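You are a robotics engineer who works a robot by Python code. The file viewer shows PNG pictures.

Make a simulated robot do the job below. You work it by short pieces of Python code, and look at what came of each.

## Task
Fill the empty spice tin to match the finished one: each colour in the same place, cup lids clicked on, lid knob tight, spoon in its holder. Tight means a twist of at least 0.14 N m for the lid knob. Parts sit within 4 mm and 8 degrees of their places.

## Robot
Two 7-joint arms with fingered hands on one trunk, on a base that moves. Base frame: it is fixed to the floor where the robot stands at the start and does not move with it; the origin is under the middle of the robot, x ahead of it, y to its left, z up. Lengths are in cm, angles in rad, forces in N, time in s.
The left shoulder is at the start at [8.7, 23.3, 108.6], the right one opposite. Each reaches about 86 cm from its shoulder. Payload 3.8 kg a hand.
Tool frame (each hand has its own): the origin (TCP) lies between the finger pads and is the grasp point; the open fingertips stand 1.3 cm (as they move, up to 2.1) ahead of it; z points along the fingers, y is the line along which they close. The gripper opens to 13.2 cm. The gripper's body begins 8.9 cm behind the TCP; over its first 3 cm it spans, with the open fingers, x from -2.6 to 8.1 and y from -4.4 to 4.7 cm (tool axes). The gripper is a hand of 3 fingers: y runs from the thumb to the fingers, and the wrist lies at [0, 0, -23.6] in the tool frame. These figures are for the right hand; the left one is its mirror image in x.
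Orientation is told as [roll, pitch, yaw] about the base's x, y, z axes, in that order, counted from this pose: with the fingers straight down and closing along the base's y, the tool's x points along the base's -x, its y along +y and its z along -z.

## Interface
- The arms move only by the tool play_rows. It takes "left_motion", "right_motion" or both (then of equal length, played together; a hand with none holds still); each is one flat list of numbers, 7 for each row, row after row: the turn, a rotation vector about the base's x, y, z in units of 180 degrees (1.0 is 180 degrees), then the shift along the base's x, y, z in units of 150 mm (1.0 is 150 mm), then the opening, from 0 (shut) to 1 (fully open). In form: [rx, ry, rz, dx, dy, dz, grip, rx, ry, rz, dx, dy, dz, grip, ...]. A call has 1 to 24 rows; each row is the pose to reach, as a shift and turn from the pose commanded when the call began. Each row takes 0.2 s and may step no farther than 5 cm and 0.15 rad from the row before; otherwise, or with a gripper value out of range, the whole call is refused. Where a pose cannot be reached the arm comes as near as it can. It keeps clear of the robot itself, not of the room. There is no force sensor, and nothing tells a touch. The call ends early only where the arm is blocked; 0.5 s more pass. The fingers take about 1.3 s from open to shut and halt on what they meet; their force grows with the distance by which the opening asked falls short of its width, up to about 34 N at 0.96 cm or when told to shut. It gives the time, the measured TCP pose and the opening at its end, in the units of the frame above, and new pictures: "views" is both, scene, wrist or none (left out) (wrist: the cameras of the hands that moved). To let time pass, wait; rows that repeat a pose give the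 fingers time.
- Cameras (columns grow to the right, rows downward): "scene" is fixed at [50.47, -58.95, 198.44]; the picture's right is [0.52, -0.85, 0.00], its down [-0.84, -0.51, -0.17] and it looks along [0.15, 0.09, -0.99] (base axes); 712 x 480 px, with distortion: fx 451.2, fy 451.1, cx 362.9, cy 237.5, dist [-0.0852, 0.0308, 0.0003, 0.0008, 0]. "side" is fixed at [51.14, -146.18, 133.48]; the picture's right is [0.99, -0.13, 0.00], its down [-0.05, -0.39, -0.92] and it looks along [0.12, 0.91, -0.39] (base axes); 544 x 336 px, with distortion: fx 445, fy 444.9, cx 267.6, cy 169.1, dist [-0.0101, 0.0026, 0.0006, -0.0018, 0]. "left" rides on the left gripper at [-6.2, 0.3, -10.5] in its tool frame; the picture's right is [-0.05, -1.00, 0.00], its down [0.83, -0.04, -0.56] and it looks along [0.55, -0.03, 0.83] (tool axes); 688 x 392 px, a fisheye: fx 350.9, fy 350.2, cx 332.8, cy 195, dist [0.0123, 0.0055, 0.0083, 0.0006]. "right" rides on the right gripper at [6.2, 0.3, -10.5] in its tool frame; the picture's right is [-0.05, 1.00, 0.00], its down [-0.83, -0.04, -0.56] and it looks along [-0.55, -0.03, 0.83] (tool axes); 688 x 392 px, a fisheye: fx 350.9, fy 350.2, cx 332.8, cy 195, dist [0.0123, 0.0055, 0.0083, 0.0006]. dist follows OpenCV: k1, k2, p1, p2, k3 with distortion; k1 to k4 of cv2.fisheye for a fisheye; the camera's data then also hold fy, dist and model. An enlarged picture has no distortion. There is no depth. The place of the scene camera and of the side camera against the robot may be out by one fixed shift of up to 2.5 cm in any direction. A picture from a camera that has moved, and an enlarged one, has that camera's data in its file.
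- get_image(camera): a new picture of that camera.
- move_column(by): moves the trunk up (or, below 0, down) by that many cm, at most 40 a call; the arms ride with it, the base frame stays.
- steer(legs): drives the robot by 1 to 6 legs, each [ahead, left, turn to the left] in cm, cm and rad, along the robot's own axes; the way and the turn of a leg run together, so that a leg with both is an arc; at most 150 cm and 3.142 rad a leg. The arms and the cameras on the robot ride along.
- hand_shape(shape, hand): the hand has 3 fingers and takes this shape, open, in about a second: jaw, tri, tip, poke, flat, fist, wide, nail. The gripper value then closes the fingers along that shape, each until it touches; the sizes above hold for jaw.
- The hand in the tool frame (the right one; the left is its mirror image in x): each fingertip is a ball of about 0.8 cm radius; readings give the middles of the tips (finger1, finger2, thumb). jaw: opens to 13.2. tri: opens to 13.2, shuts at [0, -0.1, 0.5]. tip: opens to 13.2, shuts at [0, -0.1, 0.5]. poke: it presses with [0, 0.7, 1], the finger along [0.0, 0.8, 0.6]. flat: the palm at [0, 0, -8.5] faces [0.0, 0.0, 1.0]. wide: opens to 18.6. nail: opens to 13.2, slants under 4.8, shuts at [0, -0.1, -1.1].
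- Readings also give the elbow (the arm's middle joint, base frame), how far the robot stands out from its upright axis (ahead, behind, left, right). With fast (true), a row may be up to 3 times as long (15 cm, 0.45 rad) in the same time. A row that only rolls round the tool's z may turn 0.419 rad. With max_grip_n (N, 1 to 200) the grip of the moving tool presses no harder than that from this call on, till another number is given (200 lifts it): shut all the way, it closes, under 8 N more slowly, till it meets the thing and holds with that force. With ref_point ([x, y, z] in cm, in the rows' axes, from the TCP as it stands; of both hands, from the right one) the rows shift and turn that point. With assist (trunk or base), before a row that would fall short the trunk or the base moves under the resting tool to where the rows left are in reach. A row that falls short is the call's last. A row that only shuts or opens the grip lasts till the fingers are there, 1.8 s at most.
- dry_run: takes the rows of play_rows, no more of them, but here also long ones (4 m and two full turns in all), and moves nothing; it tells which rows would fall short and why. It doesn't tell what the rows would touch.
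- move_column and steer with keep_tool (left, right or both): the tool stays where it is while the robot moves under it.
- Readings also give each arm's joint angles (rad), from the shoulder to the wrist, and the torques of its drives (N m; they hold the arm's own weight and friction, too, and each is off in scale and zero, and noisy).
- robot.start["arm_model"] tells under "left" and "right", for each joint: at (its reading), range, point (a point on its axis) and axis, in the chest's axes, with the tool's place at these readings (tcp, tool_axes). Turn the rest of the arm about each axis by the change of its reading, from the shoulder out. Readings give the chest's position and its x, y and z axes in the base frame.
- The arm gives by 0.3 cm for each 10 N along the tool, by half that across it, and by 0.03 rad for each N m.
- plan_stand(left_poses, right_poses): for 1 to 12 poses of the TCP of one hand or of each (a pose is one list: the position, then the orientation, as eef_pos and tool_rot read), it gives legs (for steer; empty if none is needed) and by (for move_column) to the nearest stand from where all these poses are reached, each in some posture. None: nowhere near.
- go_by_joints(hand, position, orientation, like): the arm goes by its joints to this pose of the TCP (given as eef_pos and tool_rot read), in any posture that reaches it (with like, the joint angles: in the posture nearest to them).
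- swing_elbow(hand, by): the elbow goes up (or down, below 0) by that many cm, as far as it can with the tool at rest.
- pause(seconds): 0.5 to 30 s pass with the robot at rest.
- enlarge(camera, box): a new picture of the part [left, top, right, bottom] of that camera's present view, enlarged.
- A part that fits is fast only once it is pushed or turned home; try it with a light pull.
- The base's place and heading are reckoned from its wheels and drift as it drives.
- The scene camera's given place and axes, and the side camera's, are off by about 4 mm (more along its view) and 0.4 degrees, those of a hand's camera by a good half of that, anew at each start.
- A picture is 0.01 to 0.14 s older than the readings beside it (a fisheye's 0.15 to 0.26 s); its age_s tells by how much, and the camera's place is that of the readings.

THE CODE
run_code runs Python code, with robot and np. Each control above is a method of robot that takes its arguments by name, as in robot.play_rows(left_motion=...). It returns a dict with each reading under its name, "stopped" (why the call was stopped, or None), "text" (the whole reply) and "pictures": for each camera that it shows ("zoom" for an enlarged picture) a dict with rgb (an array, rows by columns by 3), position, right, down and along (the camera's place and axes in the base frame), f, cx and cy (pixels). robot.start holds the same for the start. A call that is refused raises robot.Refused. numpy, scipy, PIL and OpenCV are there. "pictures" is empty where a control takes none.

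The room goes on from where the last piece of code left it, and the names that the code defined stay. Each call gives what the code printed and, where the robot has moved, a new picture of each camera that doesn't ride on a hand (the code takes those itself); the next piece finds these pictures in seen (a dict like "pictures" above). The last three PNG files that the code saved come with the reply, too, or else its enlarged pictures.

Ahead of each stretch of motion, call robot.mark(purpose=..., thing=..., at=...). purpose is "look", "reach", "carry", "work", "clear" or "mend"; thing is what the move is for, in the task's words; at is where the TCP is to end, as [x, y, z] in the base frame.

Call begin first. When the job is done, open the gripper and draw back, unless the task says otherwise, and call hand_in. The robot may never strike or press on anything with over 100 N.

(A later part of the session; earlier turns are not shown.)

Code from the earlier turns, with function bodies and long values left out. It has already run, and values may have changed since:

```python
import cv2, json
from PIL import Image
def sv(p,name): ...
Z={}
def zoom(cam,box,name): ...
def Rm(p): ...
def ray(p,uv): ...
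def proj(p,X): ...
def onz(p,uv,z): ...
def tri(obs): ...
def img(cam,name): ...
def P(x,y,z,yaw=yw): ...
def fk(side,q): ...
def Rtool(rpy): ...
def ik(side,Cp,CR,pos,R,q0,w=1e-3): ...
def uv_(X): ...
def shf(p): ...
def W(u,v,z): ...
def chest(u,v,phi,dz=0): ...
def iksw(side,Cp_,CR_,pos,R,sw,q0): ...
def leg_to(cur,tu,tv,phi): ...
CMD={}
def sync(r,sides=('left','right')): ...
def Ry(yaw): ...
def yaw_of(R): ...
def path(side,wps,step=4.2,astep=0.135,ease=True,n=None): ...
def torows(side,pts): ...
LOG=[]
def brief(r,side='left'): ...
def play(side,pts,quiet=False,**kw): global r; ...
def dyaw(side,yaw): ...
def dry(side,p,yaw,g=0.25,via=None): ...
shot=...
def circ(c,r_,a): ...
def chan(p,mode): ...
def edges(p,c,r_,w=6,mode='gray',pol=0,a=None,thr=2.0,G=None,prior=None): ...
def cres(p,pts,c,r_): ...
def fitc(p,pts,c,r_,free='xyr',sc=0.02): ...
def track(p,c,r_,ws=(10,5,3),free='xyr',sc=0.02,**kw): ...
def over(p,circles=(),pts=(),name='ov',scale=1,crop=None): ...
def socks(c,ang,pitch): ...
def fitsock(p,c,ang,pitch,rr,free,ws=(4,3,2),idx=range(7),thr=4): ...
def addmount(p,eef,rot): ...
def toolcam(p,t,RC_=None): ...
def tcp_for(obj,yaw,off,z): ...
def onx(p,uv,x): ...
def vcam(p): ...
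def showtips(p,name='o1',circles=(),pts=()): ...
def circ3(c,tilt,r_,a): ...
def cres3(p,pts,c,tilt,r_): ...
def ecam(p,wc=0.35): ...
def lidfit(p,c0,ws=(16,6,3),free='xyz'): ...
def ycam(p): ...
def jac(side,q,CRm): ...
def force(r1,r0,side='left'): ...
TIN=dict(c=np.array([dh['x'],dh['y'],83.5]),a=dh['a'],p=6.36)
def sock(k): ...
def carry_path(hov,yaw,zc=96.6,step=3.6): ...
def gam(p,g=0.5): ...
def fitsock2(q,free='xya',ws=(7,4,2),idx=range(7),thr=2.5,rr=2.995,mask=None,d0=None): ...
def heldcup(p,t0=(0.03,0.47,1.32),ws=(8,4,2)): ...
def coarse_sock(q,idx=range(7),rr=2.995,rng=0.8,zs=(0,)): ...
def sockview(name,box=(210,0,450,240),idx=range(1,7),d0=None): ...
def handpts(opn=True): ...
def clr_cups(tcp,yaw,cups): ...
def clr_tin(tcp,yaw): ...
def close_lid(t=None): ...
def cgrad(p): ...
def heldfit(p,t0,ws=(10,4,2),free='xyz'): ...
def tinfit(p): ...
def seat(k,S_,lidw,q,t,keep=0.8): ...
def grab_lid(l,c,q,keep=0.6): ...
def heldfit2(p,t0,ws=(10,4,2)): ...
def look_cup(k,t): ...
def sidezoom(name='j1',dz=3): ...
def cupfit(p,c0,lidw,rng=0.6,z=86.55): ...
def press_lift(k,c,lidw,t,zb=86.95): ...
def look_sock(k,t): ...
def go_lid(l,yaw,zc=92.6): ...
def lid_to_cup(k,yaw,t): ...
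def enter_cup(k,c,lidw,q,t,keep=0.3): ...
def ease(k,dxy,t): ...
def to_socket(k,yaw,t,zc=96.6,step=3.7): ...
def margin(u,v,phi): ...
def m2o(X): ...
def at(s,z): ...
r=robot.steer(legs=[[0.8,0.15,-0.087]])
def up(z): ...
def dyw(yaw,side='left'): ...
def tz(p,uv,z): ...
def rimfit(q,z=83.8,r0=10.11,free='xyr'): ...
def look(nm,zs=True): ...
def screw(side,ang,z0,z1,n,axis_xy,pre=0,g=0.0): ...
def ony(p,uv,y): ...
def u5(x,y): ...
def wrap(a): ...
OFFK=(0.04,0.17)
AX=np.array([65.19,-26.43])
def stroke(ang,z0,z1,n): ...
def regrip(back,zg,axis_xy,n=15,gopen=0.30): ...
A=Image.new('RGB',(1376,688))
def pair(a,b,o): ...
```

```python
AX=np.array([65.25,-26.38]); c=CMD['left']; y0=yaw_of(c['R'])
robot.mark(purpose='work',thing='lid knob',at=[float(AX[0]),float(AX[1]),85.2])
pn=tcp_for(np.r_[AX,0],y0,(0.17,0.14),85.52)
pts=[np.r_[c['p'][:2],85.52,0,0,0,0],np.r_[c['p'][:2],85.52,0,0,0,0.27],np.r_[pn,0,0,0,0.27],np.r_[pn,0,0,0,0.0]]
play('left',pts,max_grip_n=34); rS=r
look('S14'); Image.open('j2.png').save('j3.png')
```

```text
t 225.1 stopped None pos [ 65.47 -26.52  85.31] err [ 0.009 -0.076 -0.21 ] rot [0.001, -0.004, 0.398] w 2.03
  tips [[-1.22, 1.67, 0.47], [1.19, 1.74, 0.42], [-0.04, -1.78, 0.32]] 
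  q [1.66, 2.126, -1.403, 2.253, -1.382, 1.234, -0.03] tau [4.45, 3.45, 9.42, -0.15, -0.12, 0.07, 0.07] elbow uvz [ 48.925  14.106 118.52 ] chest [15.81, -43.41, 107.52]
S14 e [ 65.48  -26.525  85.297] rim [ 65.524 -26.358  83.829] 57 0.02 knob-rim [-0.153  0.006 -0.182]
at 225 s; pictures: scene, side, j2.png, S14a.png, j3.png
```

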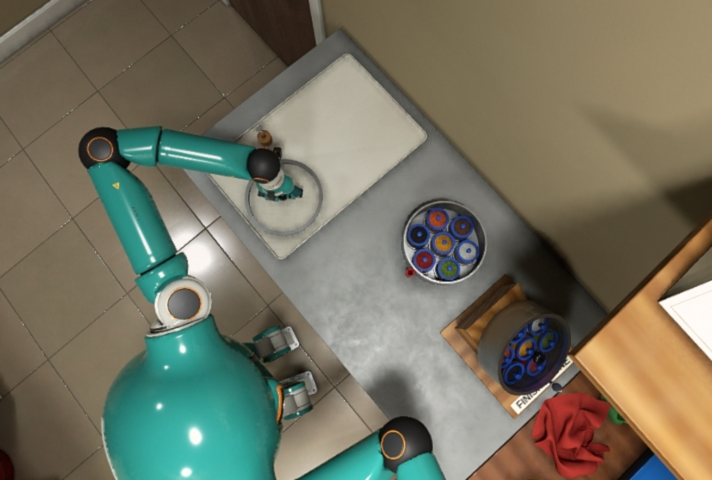

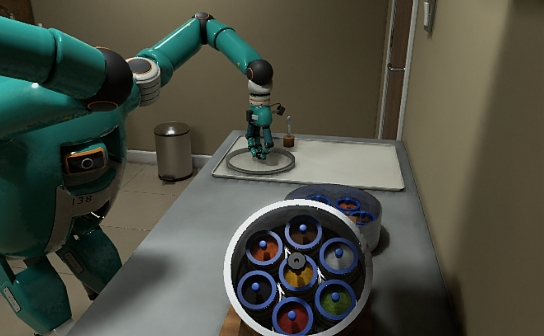

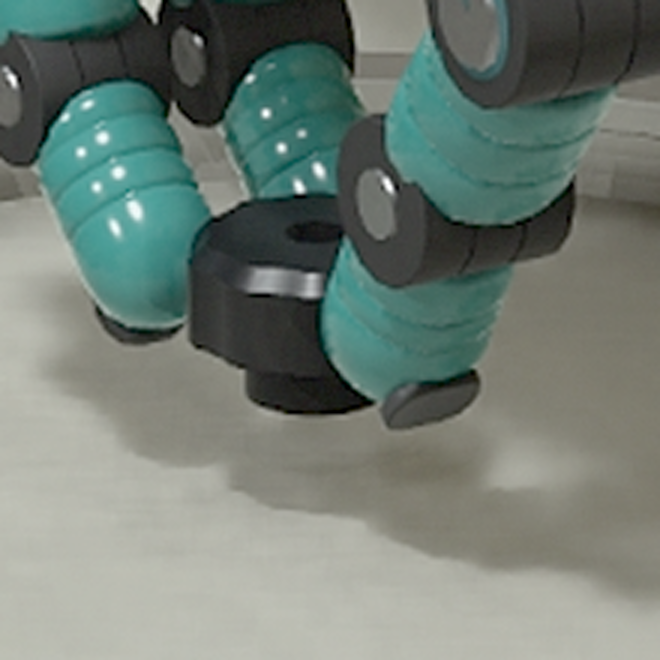

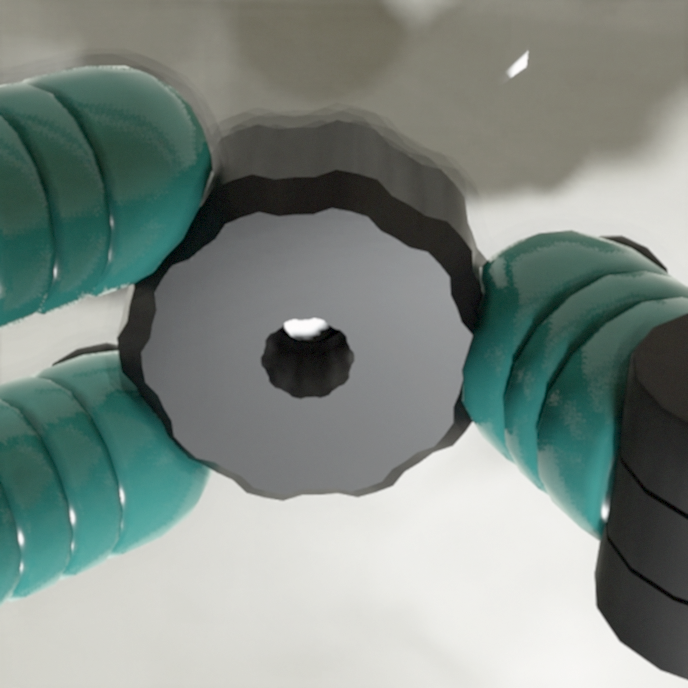

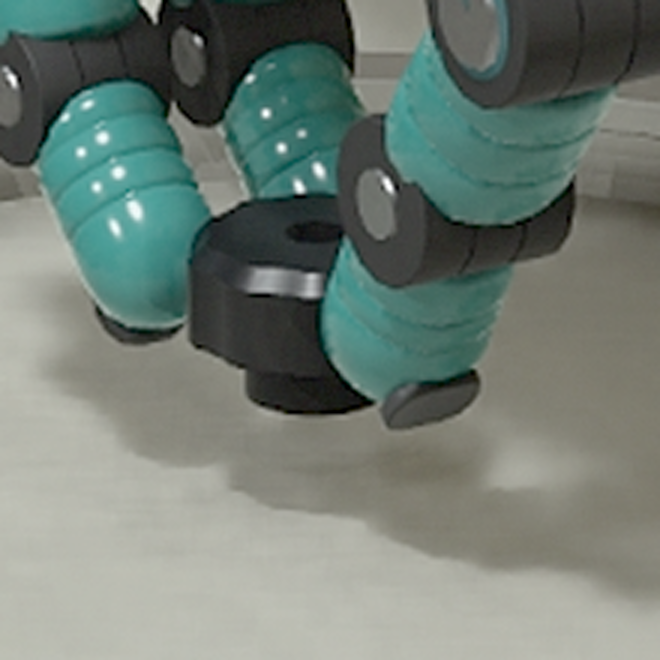

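```python
OFFK=(0.0,0.14); AX=(CMD['left']['p']+CMD['left']['R']@[OFFK[0],OFFK[1],0])[:2]
pts=screw('left',-0.6,84.88,84.85,5,AX,pre=2)
play('left',pts); print('F',force(r,rS),'yaw err',wrap(r['left_tool_rot'][2]-yaw_of(CMD['left']['R'])))
look('S15'); pair('j3.png','j2.png','j4.png'); pair('S14a.png','S15a.png','j5.png')
for k in range(3):
    rr_=robot.get_image(camera='left'); print([ (a,b) for a,b in rr_.items() if 'torque' in a and 'left' in a], rr_.get('time_s'))
```

```text
t 226.9 stopped None pos [ 65.35 -26.32  85.  ] err [-0.028  0.132  0.15 ] rot [0.007, -0.004, -0.193] w 2.03
  tips [[-1.21, 1.85, 0.55], [1.24, 1.02, 0.11], [0.06, -1.61, 0.32]] 
  q [1.696, 2.126, -1.443, 2.262, -1.4, 1.236, -0.613] tau [4.36, 2.52, 8.25, -1.03, -0.85, -0.82, -0.17] elbow uvz [ 49.115  14.137 117.9  ] chest [15.66, -43.17, 107.36]
F [-4.573  2.001  7.727] yaw err 0.011999999999998234
S15 e [ 65.371 -26.339  84.985] rim [ 65.452 -26.309  83.918] 28 0.056 knob-rim [-0.071  0.185 -0.582]
[] None
[] None
[] None
at 227 s; pictures: scene, side, S15a.png, j4.png, j5.png
```

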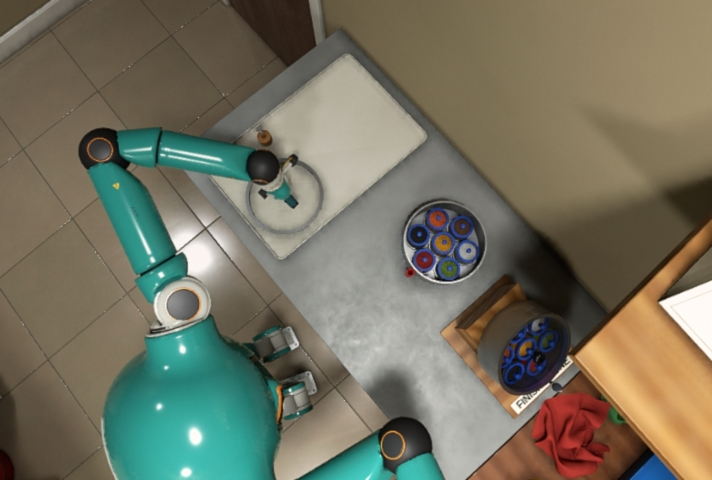

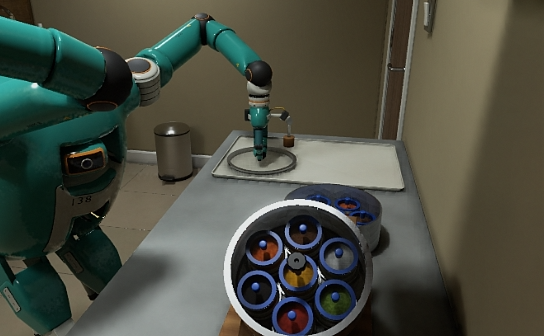

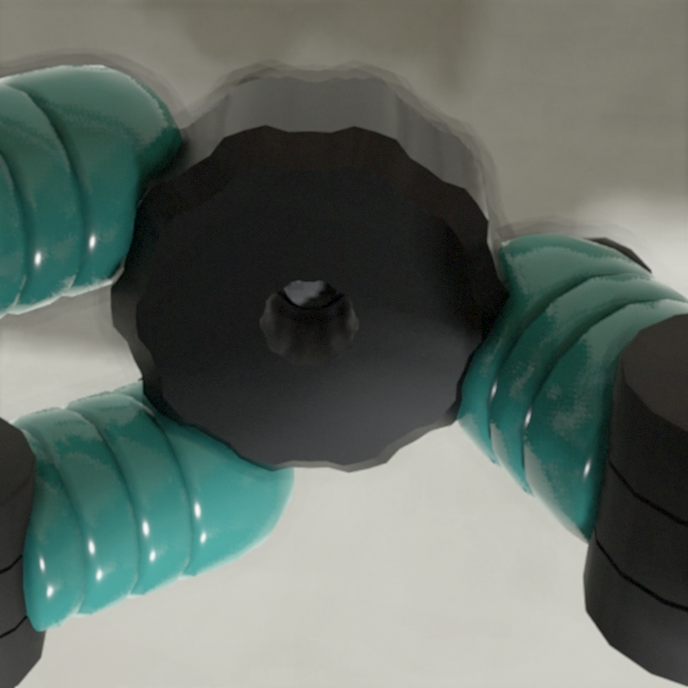

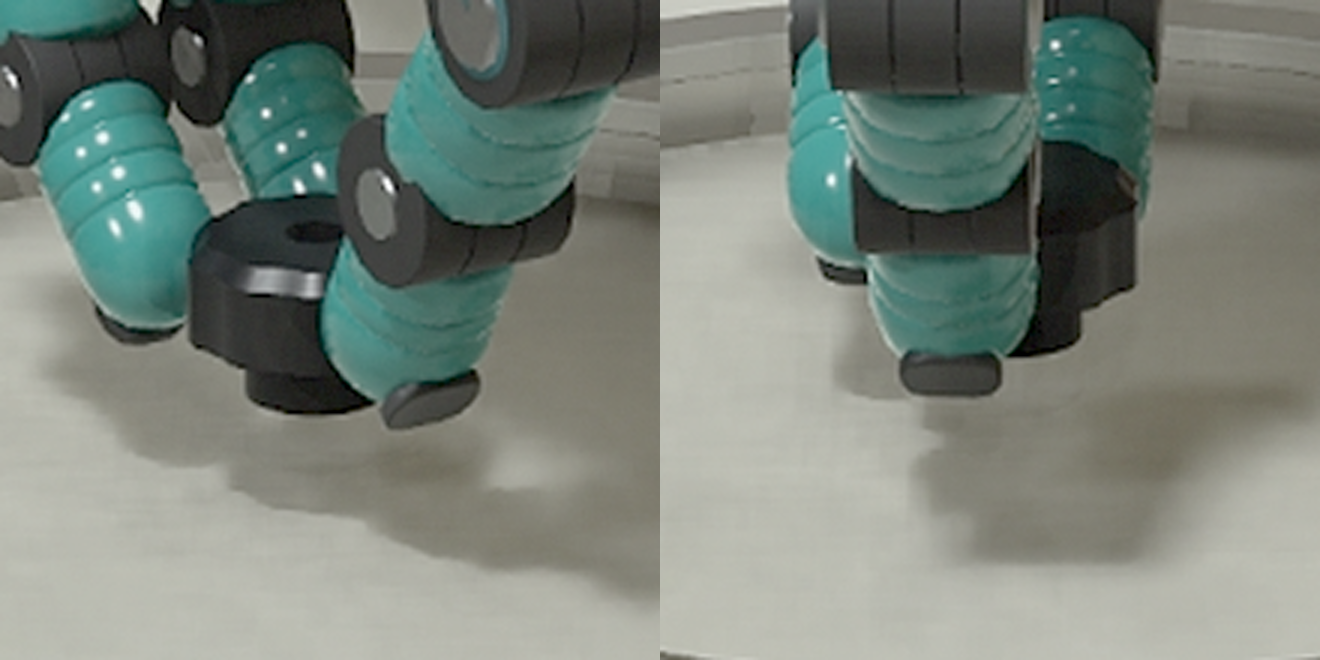

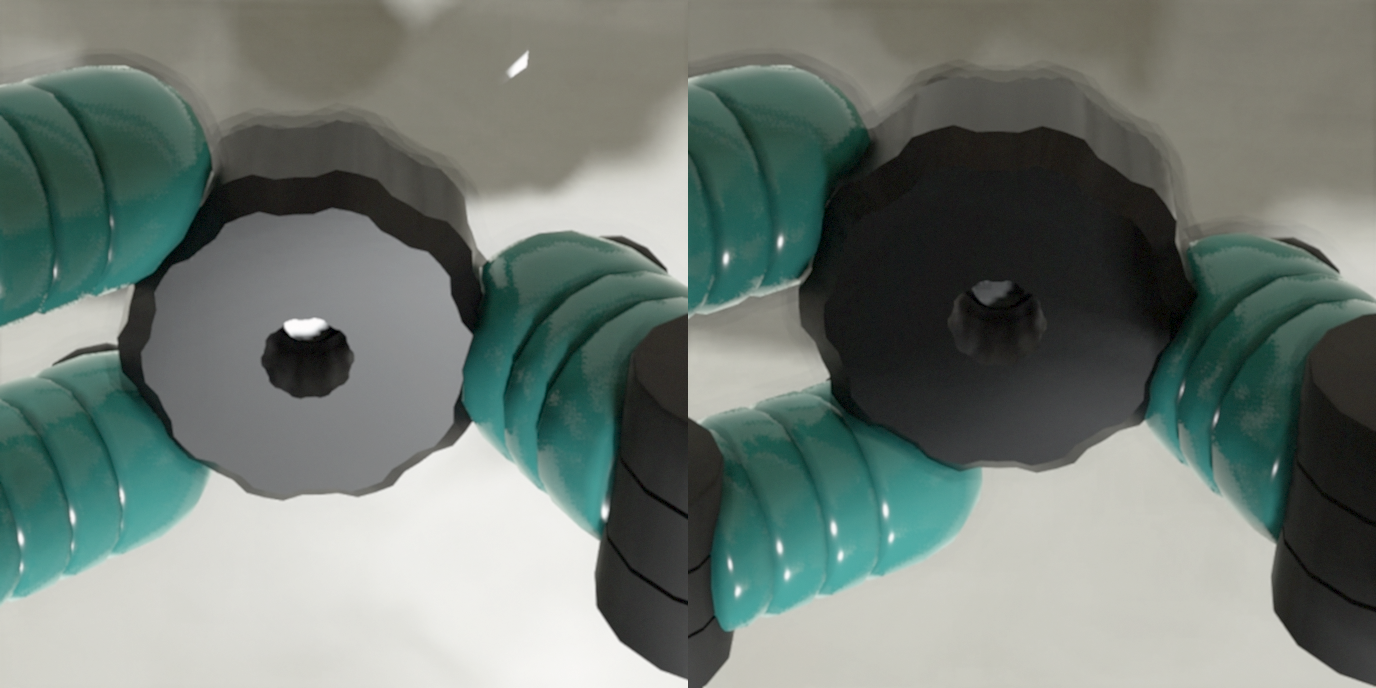

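```python
d=robot.dry_run(left_motion=[0,0,0,0,0,0,0.0]); print(d.keys()); print(d['text'][:600])
d=robot.get_image(camera='left'); print(d.keys()); print(d['text'][:600])
T=np.array([[l[2]['time_s'],l[2]['left_joint torques'][6],l[2]['left_joint angles'][6]] for l in LOG if l[0]=='left' and 'left_joint torques' in l[2]])
print(len(T)); print('all before knob: mean %.3f sd %.3f'%(T[T[:,0]<172,1].mean(),T[T[:,0]<172,1].std()))
dq=np.diff(T[:,2]); m=T[1:,0]<172
for nm,s in (('q7 fell',dq<-0.05),('q7 rose',dq>0.05),('still',abs(dq)<=0.05)): v=T[1:][m&s,1]; print(nm,len(v),v.mean().round(3),v.std().round(3))
print(T[T[:,0]>170])
E=np.array([[l[2]['time_s'],l[2]['left_tool_rot'][2]] for l in LOG[-16:]]); print(E)
```

```text
dict_keys(['stopped', 'text', 'every row is in reach', 'left fingertips at the last pose, as now bent (base frame)', 'pictures'])
every row is in reach
left fingertips at the last pose, as now bent (base frame): [[66.9, -24.8, 84.3], [64.4, -25.2, 84.6], [65.1, -28.0, 84.5]]
dict_keys(['stopped', 'text', 'taken', 'pictures'])
taken
100
all before knob: mean 0.033 sd 0.055
q7 fell 13 0.047 0.049
q7 rose 14 0.014 0.068
still 59 0.034 0.052
[[171.      0.09    2.857]
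 [172.1    -0.01    2.859]
 [177.3     0.01   -0.164]
 [181.9    -0.01   -2.861]
 [188.     -0.04    2.789]
 [192.     -0.06   -2.862]
 [198.1     0.      2.793]
 [202.1    -0.09   -2.861]
 [208.1     0.13    2.787]
 [212.7     0.1    -2.862]
 [218.7     0.08    2.789]
 [222.2    -0.15   -0.009]
 [225.1     0.07   -0.03 ]
 [226.9    -0.17   -0.613]]
[[167.8    -2.867]
 [169.9    -2.977]
 [171.     -2.977]
 [172.1    -2.977]
 [177.3     0.257]
 [181.9    -2.424]
 [188.     -3.053]
 [192.     -2.43 ]
 [198.1    -3.053]
 [202.1    -2.429]
 [208.1    -3.055]
 [212.7    -2.431]
 [218.7    -3.052]
 [222.2     0.404]
 [225.1     0.398]
 [226.9    -0.193]]
at 227 s; pictures: scene, side
```

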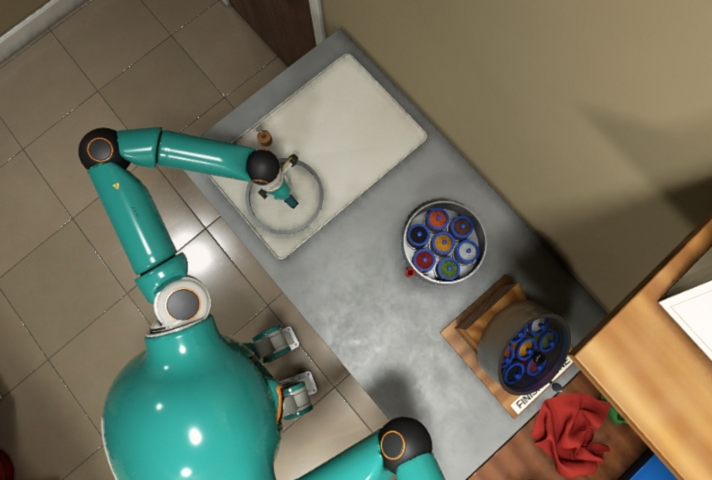

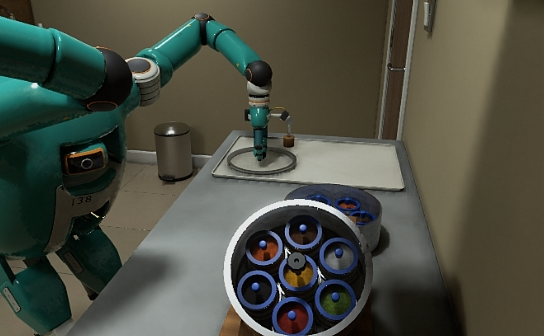

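```python
def rimfit(q,c0=None,z=83.82,r0=10.11,free='xyz'):
    a=np.linspace(0,2*np.pi,240,endpoint=False); best=None
    c0=np.array([65.5,-26.35]) if c0 is None else np.array(c0[:2])
    for dx in (-.4,0,.4):
        for dy in (-.3,0,.3):
            try: o=track(q,np.r_[c0+[dx,dy],z],r0,ws=(3,2,2),free=free,pol=0,mode='log',a=a)
            except Exception: continue
            if best is None or len(o[2])>len(best[2]): best=o
    return best
q=ecam(Z['S15']); c_,rr,inl,med=rimfit(q); print('rim',c_,len(inl),med)
kn=c_[:2]+0.13*q['Rt'][:2,0]; print('knob by rim',kn,' by hand',(q['e']+q['Rt']@[-0.55,0.14,0])[:2])
over(q,[(c_,rr)],[inl],name='o1',scale=2)
```

```text
rim [ 66.057 -26.296  83.835] 88 0.02730853919081966
knob by rim [ 65.929 -26.271]  by hand [ 65.937 -26.307]
at 227 s; pictures: o1.png
```

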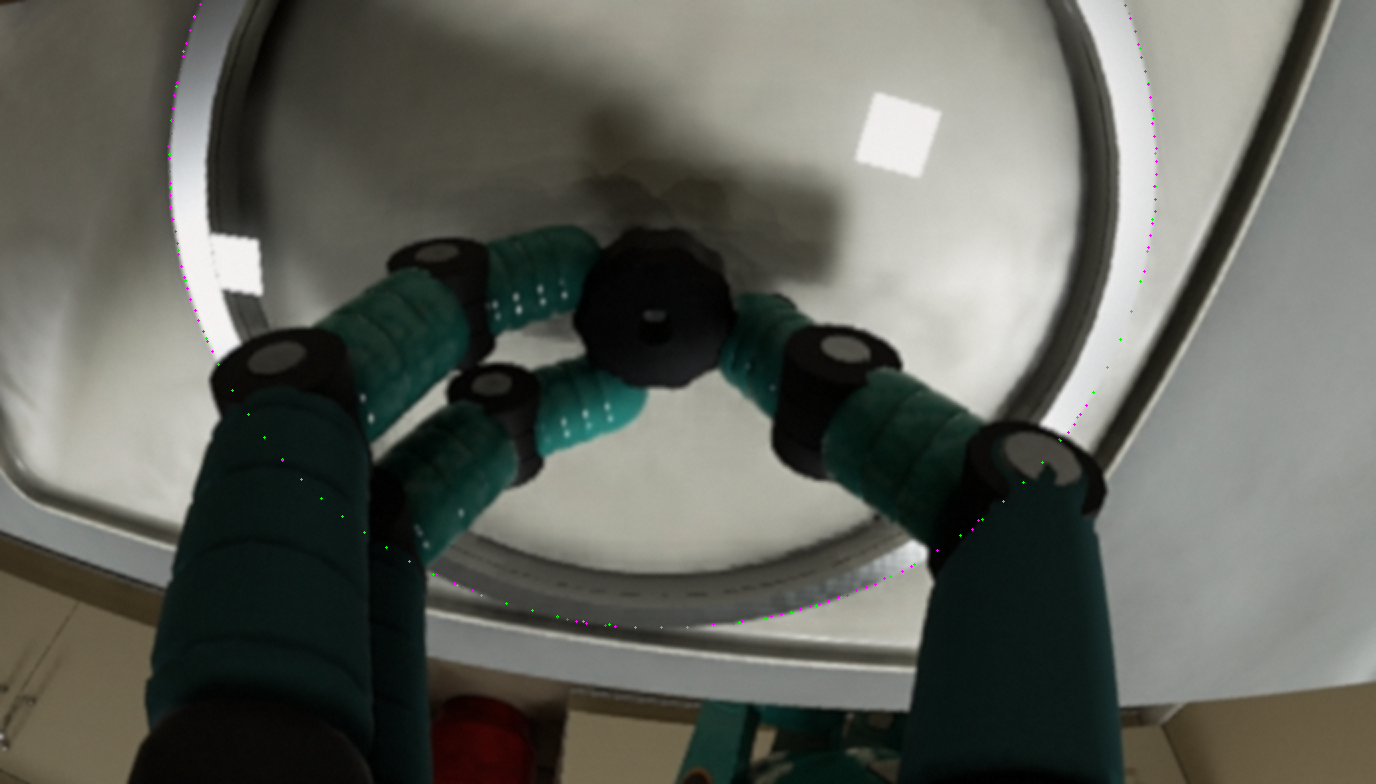

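```python
AX=np.array([65.93,-26.29]); c=CMD['left']; y0=yaw_of(c['R'])
robot.mark(purpose='work',thing='lid knob',at=[float(AX[0]),float(AX[1]),85.5])
pn=tcp_for(np.r_[AX,0],y0,(0.15,0.14),85.70)
pts=[np.r_[c['p'][:2],85.2,0,0,0,0],np.r_[c['p'][:2],85.2,0,0,0,0.28],np.r_[pn,0,0,0,0.28],np.r_[pn,0,0,0,0.0]]
play('left',pts); rS=r
def look(nm):
    p=shot(nm); q=ecam(p); c_,rr,inl,med=rimfit(q,q['e'])
    print(nm,'e',q['e'],'rim',c_,len(inl),round(med,3),'rim in tool',q['Rt'].T@(c_-q['e']))
    p=robot.enlarge(camera='side',box=[240,136,284,172])['pictures']['zoom']; Z['j'+nm]=p
    I=np.clip((np.asarray(p['rgb'])/255.)**0.55*255,0,255).astype(np.uint8); Image.fromarray(cv2.resize(I[60:280,160:380],None,fx=3,fy=3,interpolation=cv2.INTER_CUBIC)).save('j'+nm+'.png')
    pa=shot(nm+'a',[265,100,405,240]); I=np.clip((np.asarray(pa['rgb'])/255.)**0.6*255,0,255).astype(np.uint8); Image.fromarray(I).save(nm+'a.png')
look('S16')
```

```text
t 229.9 stopped None pos [ 66.16 -26.3   85.41] err [ 0.112  0.158 -0.29 ] rot [0.006, -0.004, -0.198] w 1.82
  tips [[-1.23, 1.4, 0.56], [1.19, 1.95, 0.52], [0.01, -1.71, 0.41]] 
  q [1.7, 2.117, -1.433, 2.231, -1.382, 1.251, -0.641] tau [4.6, 2.63, 8.79, -0.2, -0.19, -0.04, 0.01] elbow uvz [ 49.204  14.25  118.05 ] chest [15.64, -43.41, 107.33]
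S16 e [ 66.206 -26.313  85.427] rim [ 66.122 -26.079  83.84 ] 96 0.023 rim in tool [0.134 0.204 1.587]
at 230 s; pictures: scene, side, S16.png, jS16.png, S16a.png
```

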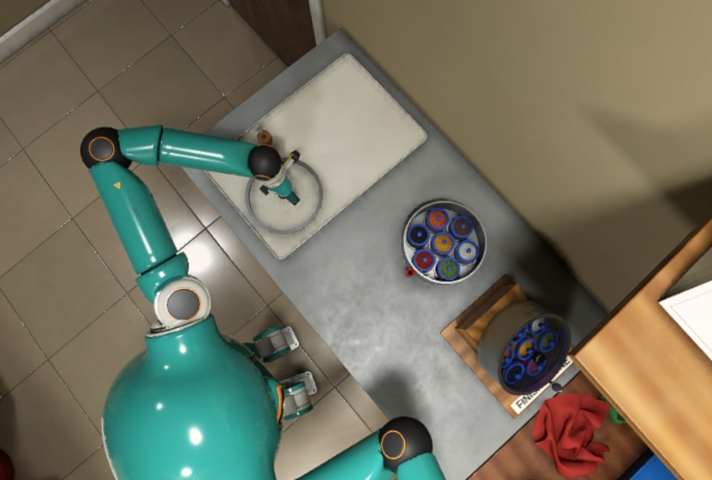

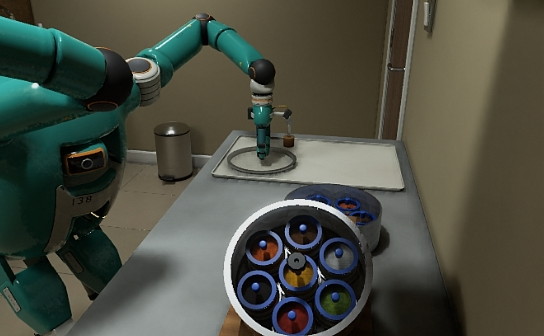

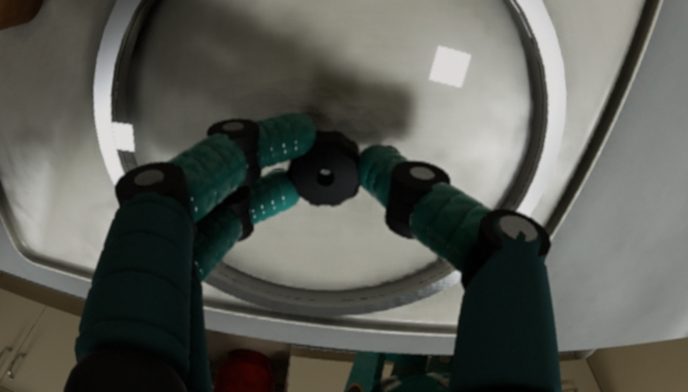

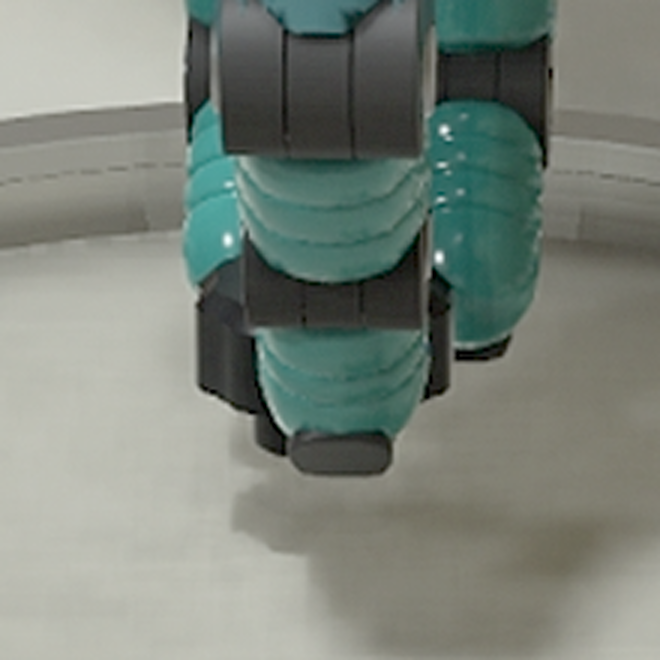

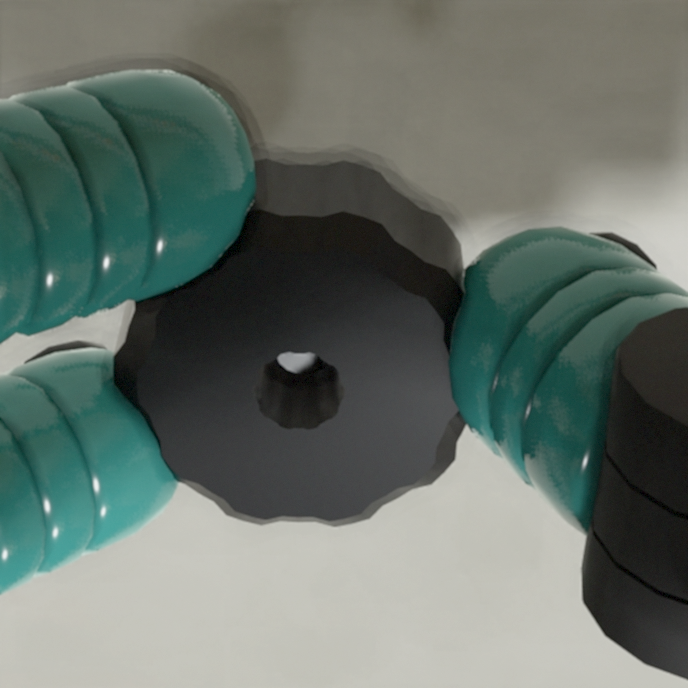

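```python
c=CMD['left']; y0=yaw_of(c['R']); AX=(c['p']+c['R']@[0.28,0.2,0])[:2]
pts=[np.r_[c['p'][:2],85.17,0,0,0,0]]
for s,ox in ((0.35,0.19),(0.7,0.09),(1.0,0.0)): pts.append(np.r_[tcp_for(np.r_[AX,0],y0-0.33*s,(ox-0.1*s,0.2),85.17),0,0,-0.33*s,0])
play('left',pts); print('F',force(r,rS),'yaw err',wrap(r['left_tool_rot'][2]-yaw_of(CMD['left']['R'])))
look('S17'); pair('jS16.png','jS17.png','j4.png'); pair('S16a.png','S17a.png','j5.png')
```

```text
t 231.1 stopped None pos [ 65.76 -26.19  85.38] err [0.133 0.136 0.21 ] rot [0.001, -0.005, -0.524] w 1.86
  tips [[-1.2, 1.55, 0.5], [1.21, 1.56, 0.31], [0.01, -1.71, 0.41]] 
  q [1.682, 2.129, -1.426, 2.241, -1.381, 1.234, -0.969] tau [2.39, 2.49, 6.58, 0.85, 0.0, 0.26, -0.35] elbow uvz [ 49.106  14.197 118.14 ] chest [15.62, -43.43, 107.33]
F [ 1.345 -0.876  6.616] yaw err 0.010999999999998344
S17 e [ 65.845 -26.278  85.312] rim [ 65.971 -26.221  83.838] 105 0.023 rim in tool [-0.073  0.111  1.475]
at 231 s; pictures: scene, side, S17a.png, j4.png, j5.png
```

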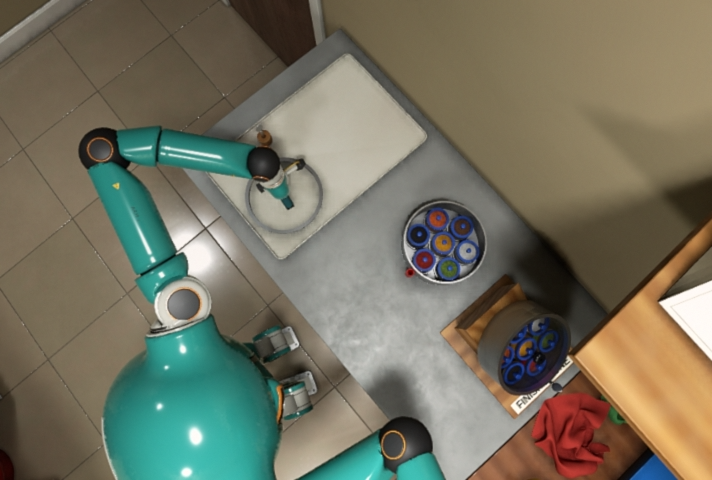

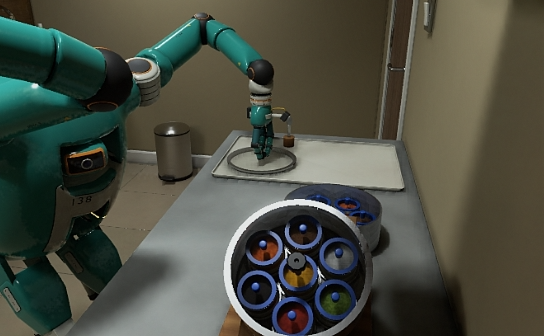

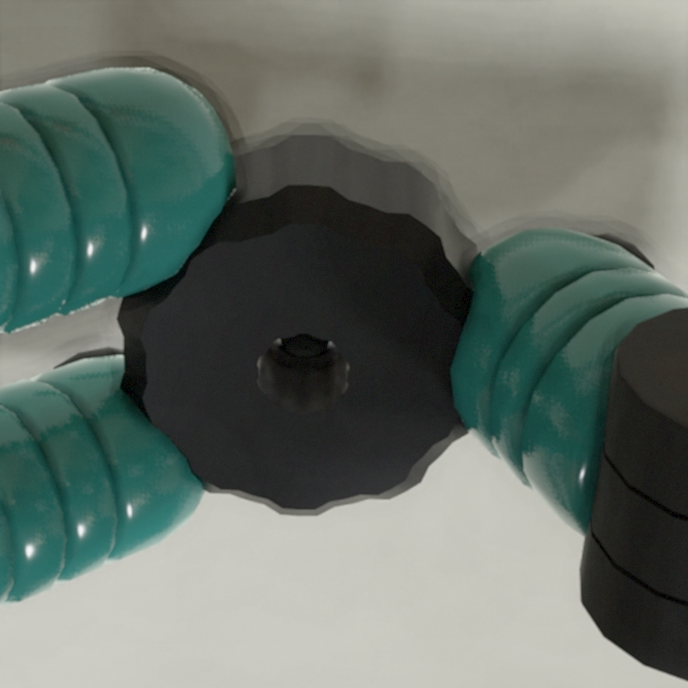

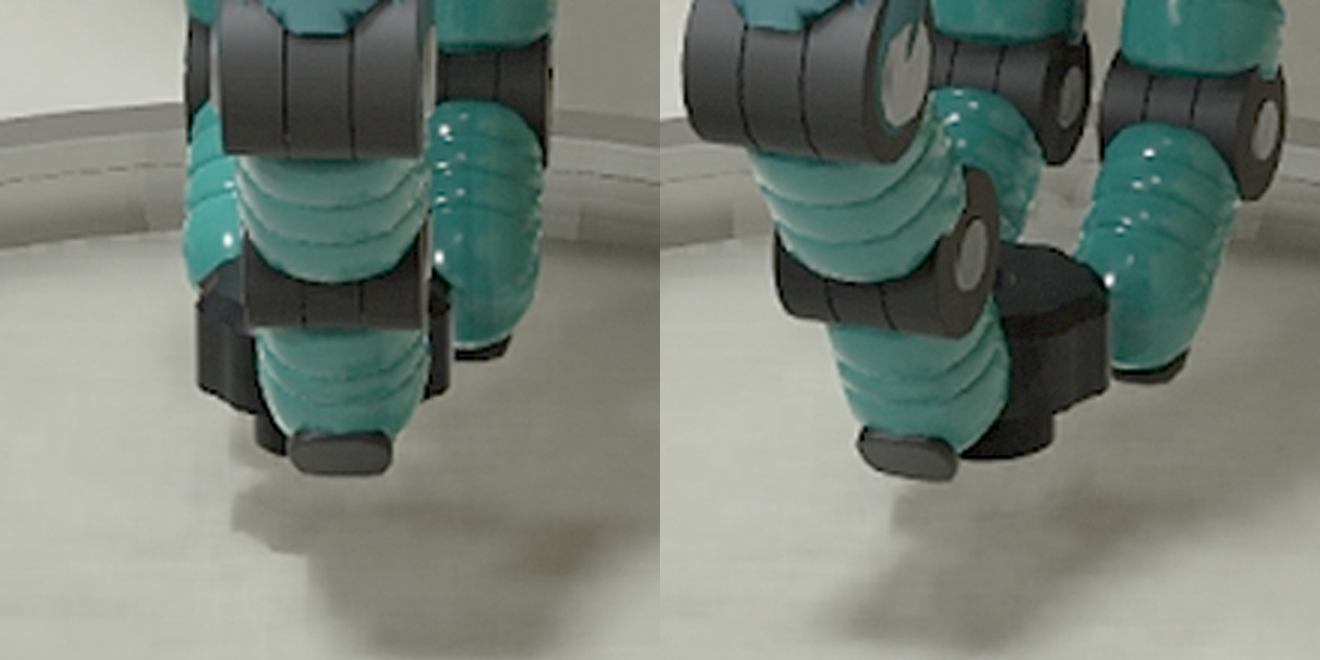

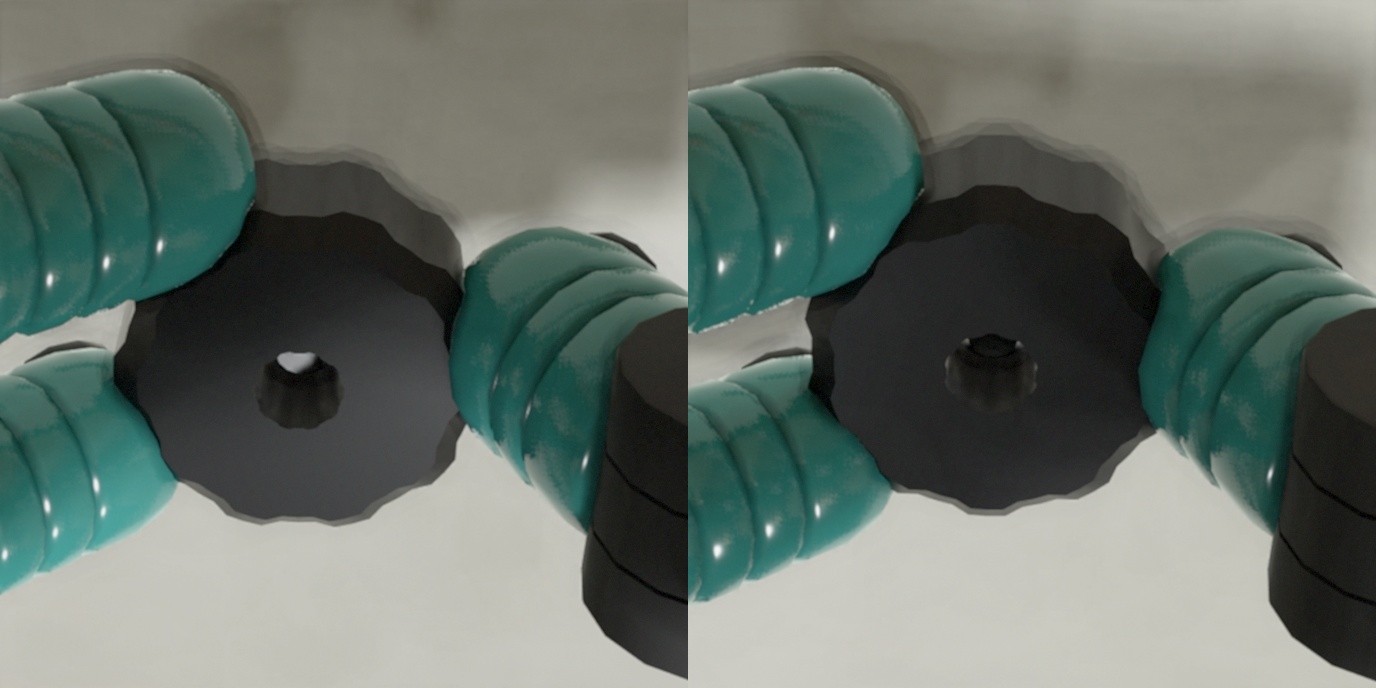

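```python
YL=-0.34; OFFL=(0.03,0.13)
pl=tcp_for(TIN['c'],YL,OFFL,91.3)
robot.mark(purpose='carry',thing='lid',at=[float(x) for x in pl])
c=CMD['left']['p']; dv=dyw(YL)
pts=path('left',[(c+[0,0,2.2],dv*0,0.),(np.r_[66.6,-30.0,92.5],dv*0.1,0.),(np.r_[69.5,-43.0,96.6],dv*0.45,0.),(np.r_[pl[:2]+[-0.6,3.0],97.1],dv,0.),(np.r_[pl[:2],96.5],dv,0.)],step=2.9)
pts=[np.r_[c[:2],85.7,0,0,0,0]]+pts
k=pts[-1].copy(); k[2]=96.3; pts.append(k)
print(len(pts),robot.dry_run(left_motion=torows('left',pts))['text'].split('\n')[0])
print(dry('left',pl-[0,0,0.6],YL,g=0,via=np.r_[pl[:2],96.3]))
for k in pts: print(np.round(k,2), round(float(np.linalg.norm(k[:2]-TIN['c'][:2])),1))
```

```text
20 every row is in reach
every row is in reach
[ 65.63 -26.33  85.7    0.     0.     0.     0.  ] 42.8
[ 65.63 -26.33  86.88   0.     0.     0.     0.  ] 42.8
[ 65.83 -27.09  89.57   0.     0.     0.     0.  ] 42.1
[ 66.33 -28.93  91.67   0.     0.     0.01   0.  ] 40.1
[ 66.9  -31.24  93.24   0.     0.     0.03   0.  ] 37.8
[ 67.48 -33.76  94.44   0.     0.     0.04   0.  ] 35.2
[ 68.06 -36.39  95.38   0.     0.     0.05   0.  ] 32.5
[ 68.65 -39.09  96.08   0.     0.     0.07   0.  ] 29.7
[ 69.25 -41.85  96.51   0.     0.     0.08   0.  ] 26.9
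[ 69.86 -44.63  96.67   0.     0.     0.1    0.  ] 24.1
[ 70.47 -47.42  96.78   0.     0.     0.11   0.  ] 21.2
[ 71.08 -50.2   96.87   0.     0.     0.13   0.  ] 18.4
[ 71.68 -52.99  96.95   0.     0.     0.15   0.  ] 15.5
[ 72.28 -55.78  97.01   0.     0.     0.16   0.  ] 12.6
[ 72.88 -58.57  97.05   0.     0.     0.18   0.  ] 9.8
[ 73.47 -61.36  97.08   0.     0.     0.19   0.  ] 6.9
[ 74.05 -64.15  97.1    0.     0.     0.19   0.  ] 4.1
[ 74.62 -66.93  96.85   0.     0.     0.19   0.  ] 1.3
[ 74.88 -68.28  96.5    0.     0.     0.19   0.  ] 0.1
[ 74.88 -68.28  96.3    0.     0.     0.19   0.  ] 0.1
at 231 s; pictures: scene, side
```

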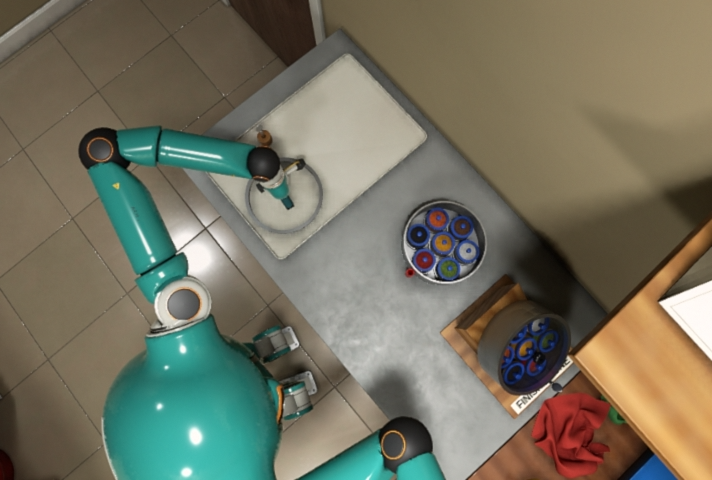

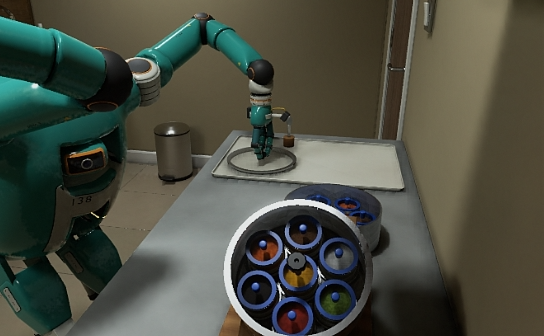

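```python
zoom('scene',[392,190,498,296],'t1'); zoom('scene',[470,290,590,410],'t2')
for n in ('t1','t2'):
    I=np.clip((np.asarray(Z[n]['rgb'])/255.)**0.7*255,0,255).astype(np.uint8); Image.fromarray(cv2.resize(I,None,fx=1.5,fy=1.5,interpolation=cv2.INTER_CUBIC)).save(n+'.png')
```

```text
t1 (481, 712, 3) {'position': array([ 50.49, -58.95, 198.44]), 'right': array([ 0.521, -0.854,  0.   ]), 'down': array([-0.841, -0.513, -0.171]), 'along': array([ 0.146,  0.089, -0.985]), 'f': 2031.4, 'cx': -16.1, 'cy': 215.6, 'age_s': 0.093}
t2 (481, 712, 3) {'position': array([ 50.49, -58.95, 198.44]), 'right': array([ 0.521, -0.854,  0.   ]), 'down': array([-0.841, -0.513, -0.171]), 'along': array([ 0.146,  0.089, -0.985]), 'f': 1737.3, 'cx': -301.4, 'cy': -203.3, 'age_s': 0.093}
at 231 s; pictures: t1.png, t2.png
```

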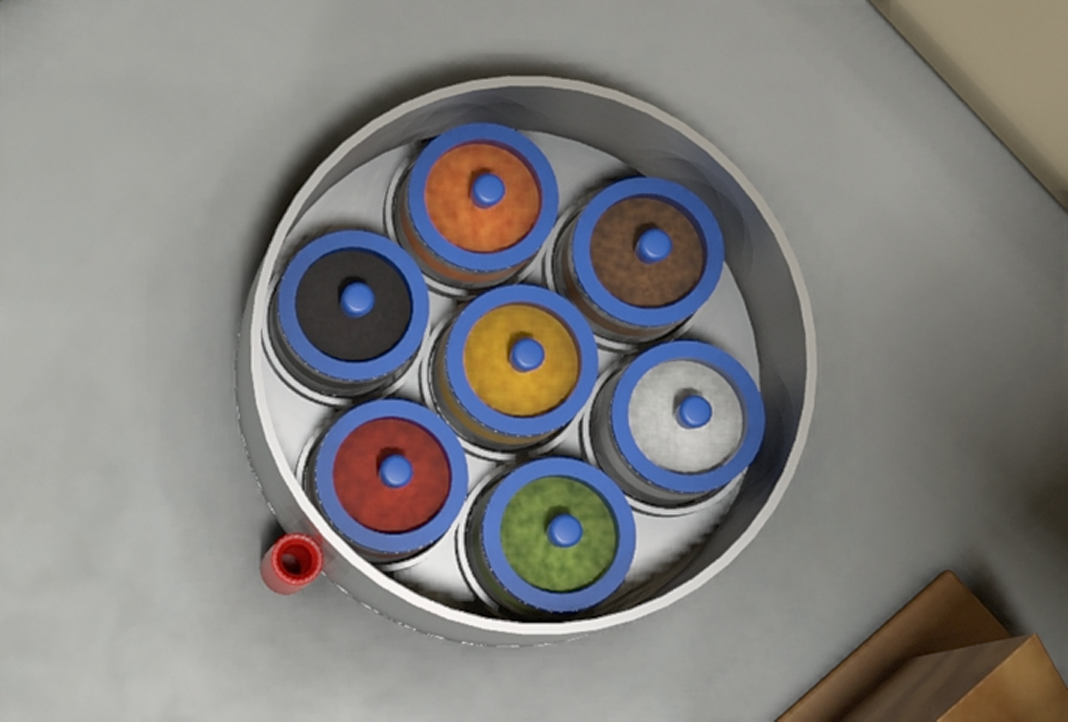

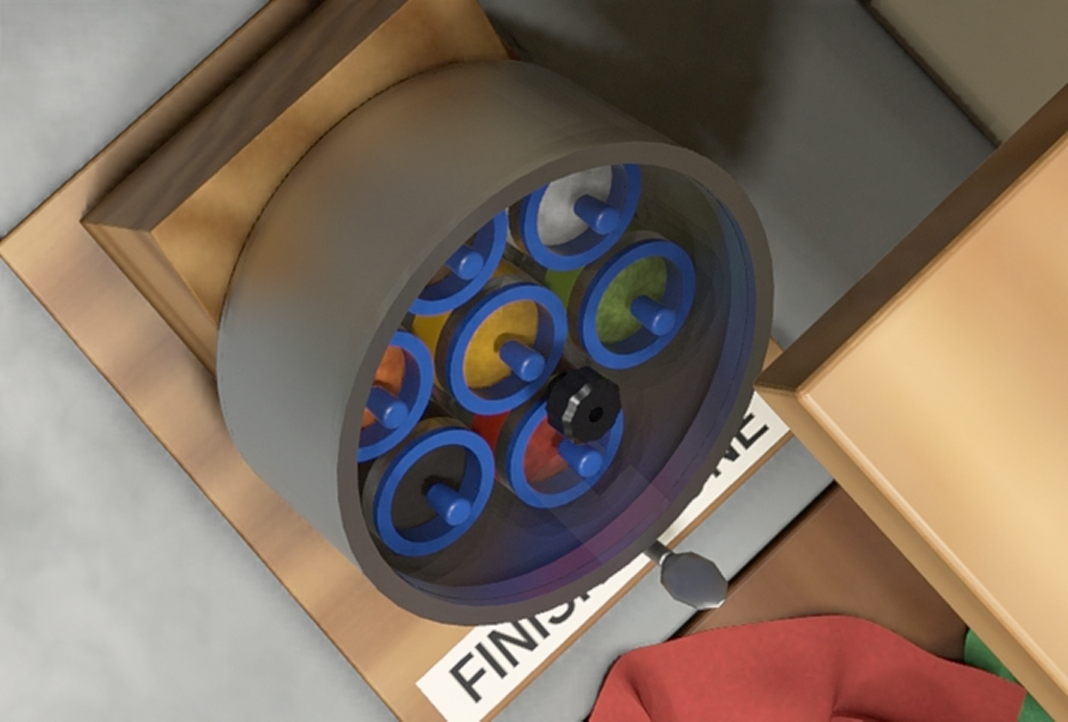

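```python
play('left',pts); rL=r
p=shot('L1'); q=ecam(p); print(q['e'],q['Rt'][:,2])
lidc=q['e']+q['Rt']@[-0.07,0.11,1.48]
over(q,[(lidc,10.11),(np.r_[TIN['c'][:2],89.46],10.12)],name='o1',scale=2)
pz=robot.enlarge(camera='side',box=[275,140,395,230])['pictures']['zoom']; Z['jL1']=pz; sv(pz,'j1.png')
```

```text
t 235.5 stopped None pos [ 74.93 -68.3   96.34] err [ 0.045 -0.017  0.04 ] rot [0.004, -0.003, -0.341] w 1.82
  tips [[-1.2, 1.55, 0.5], [1.18, 1.69, 0.35], [0.06, -1.72, 0.31]] 
  q [2.161, 0.709, -1.293, 0.787, -1.487, 1.754, -0.714] tau [21.19, 3.7, 7.7, 0.9, -0.16, -0.19, 0.1] elbow uvz [ 71.596 -20.875 114.3  ] chest [15.82, -43.42, 107.03]
[ 74.939 -68.262  96.274] [ 0.004  0.003 -1.   ]
at 235 s; pictures: scene, side, L1.png, o1.png, j1.png
```

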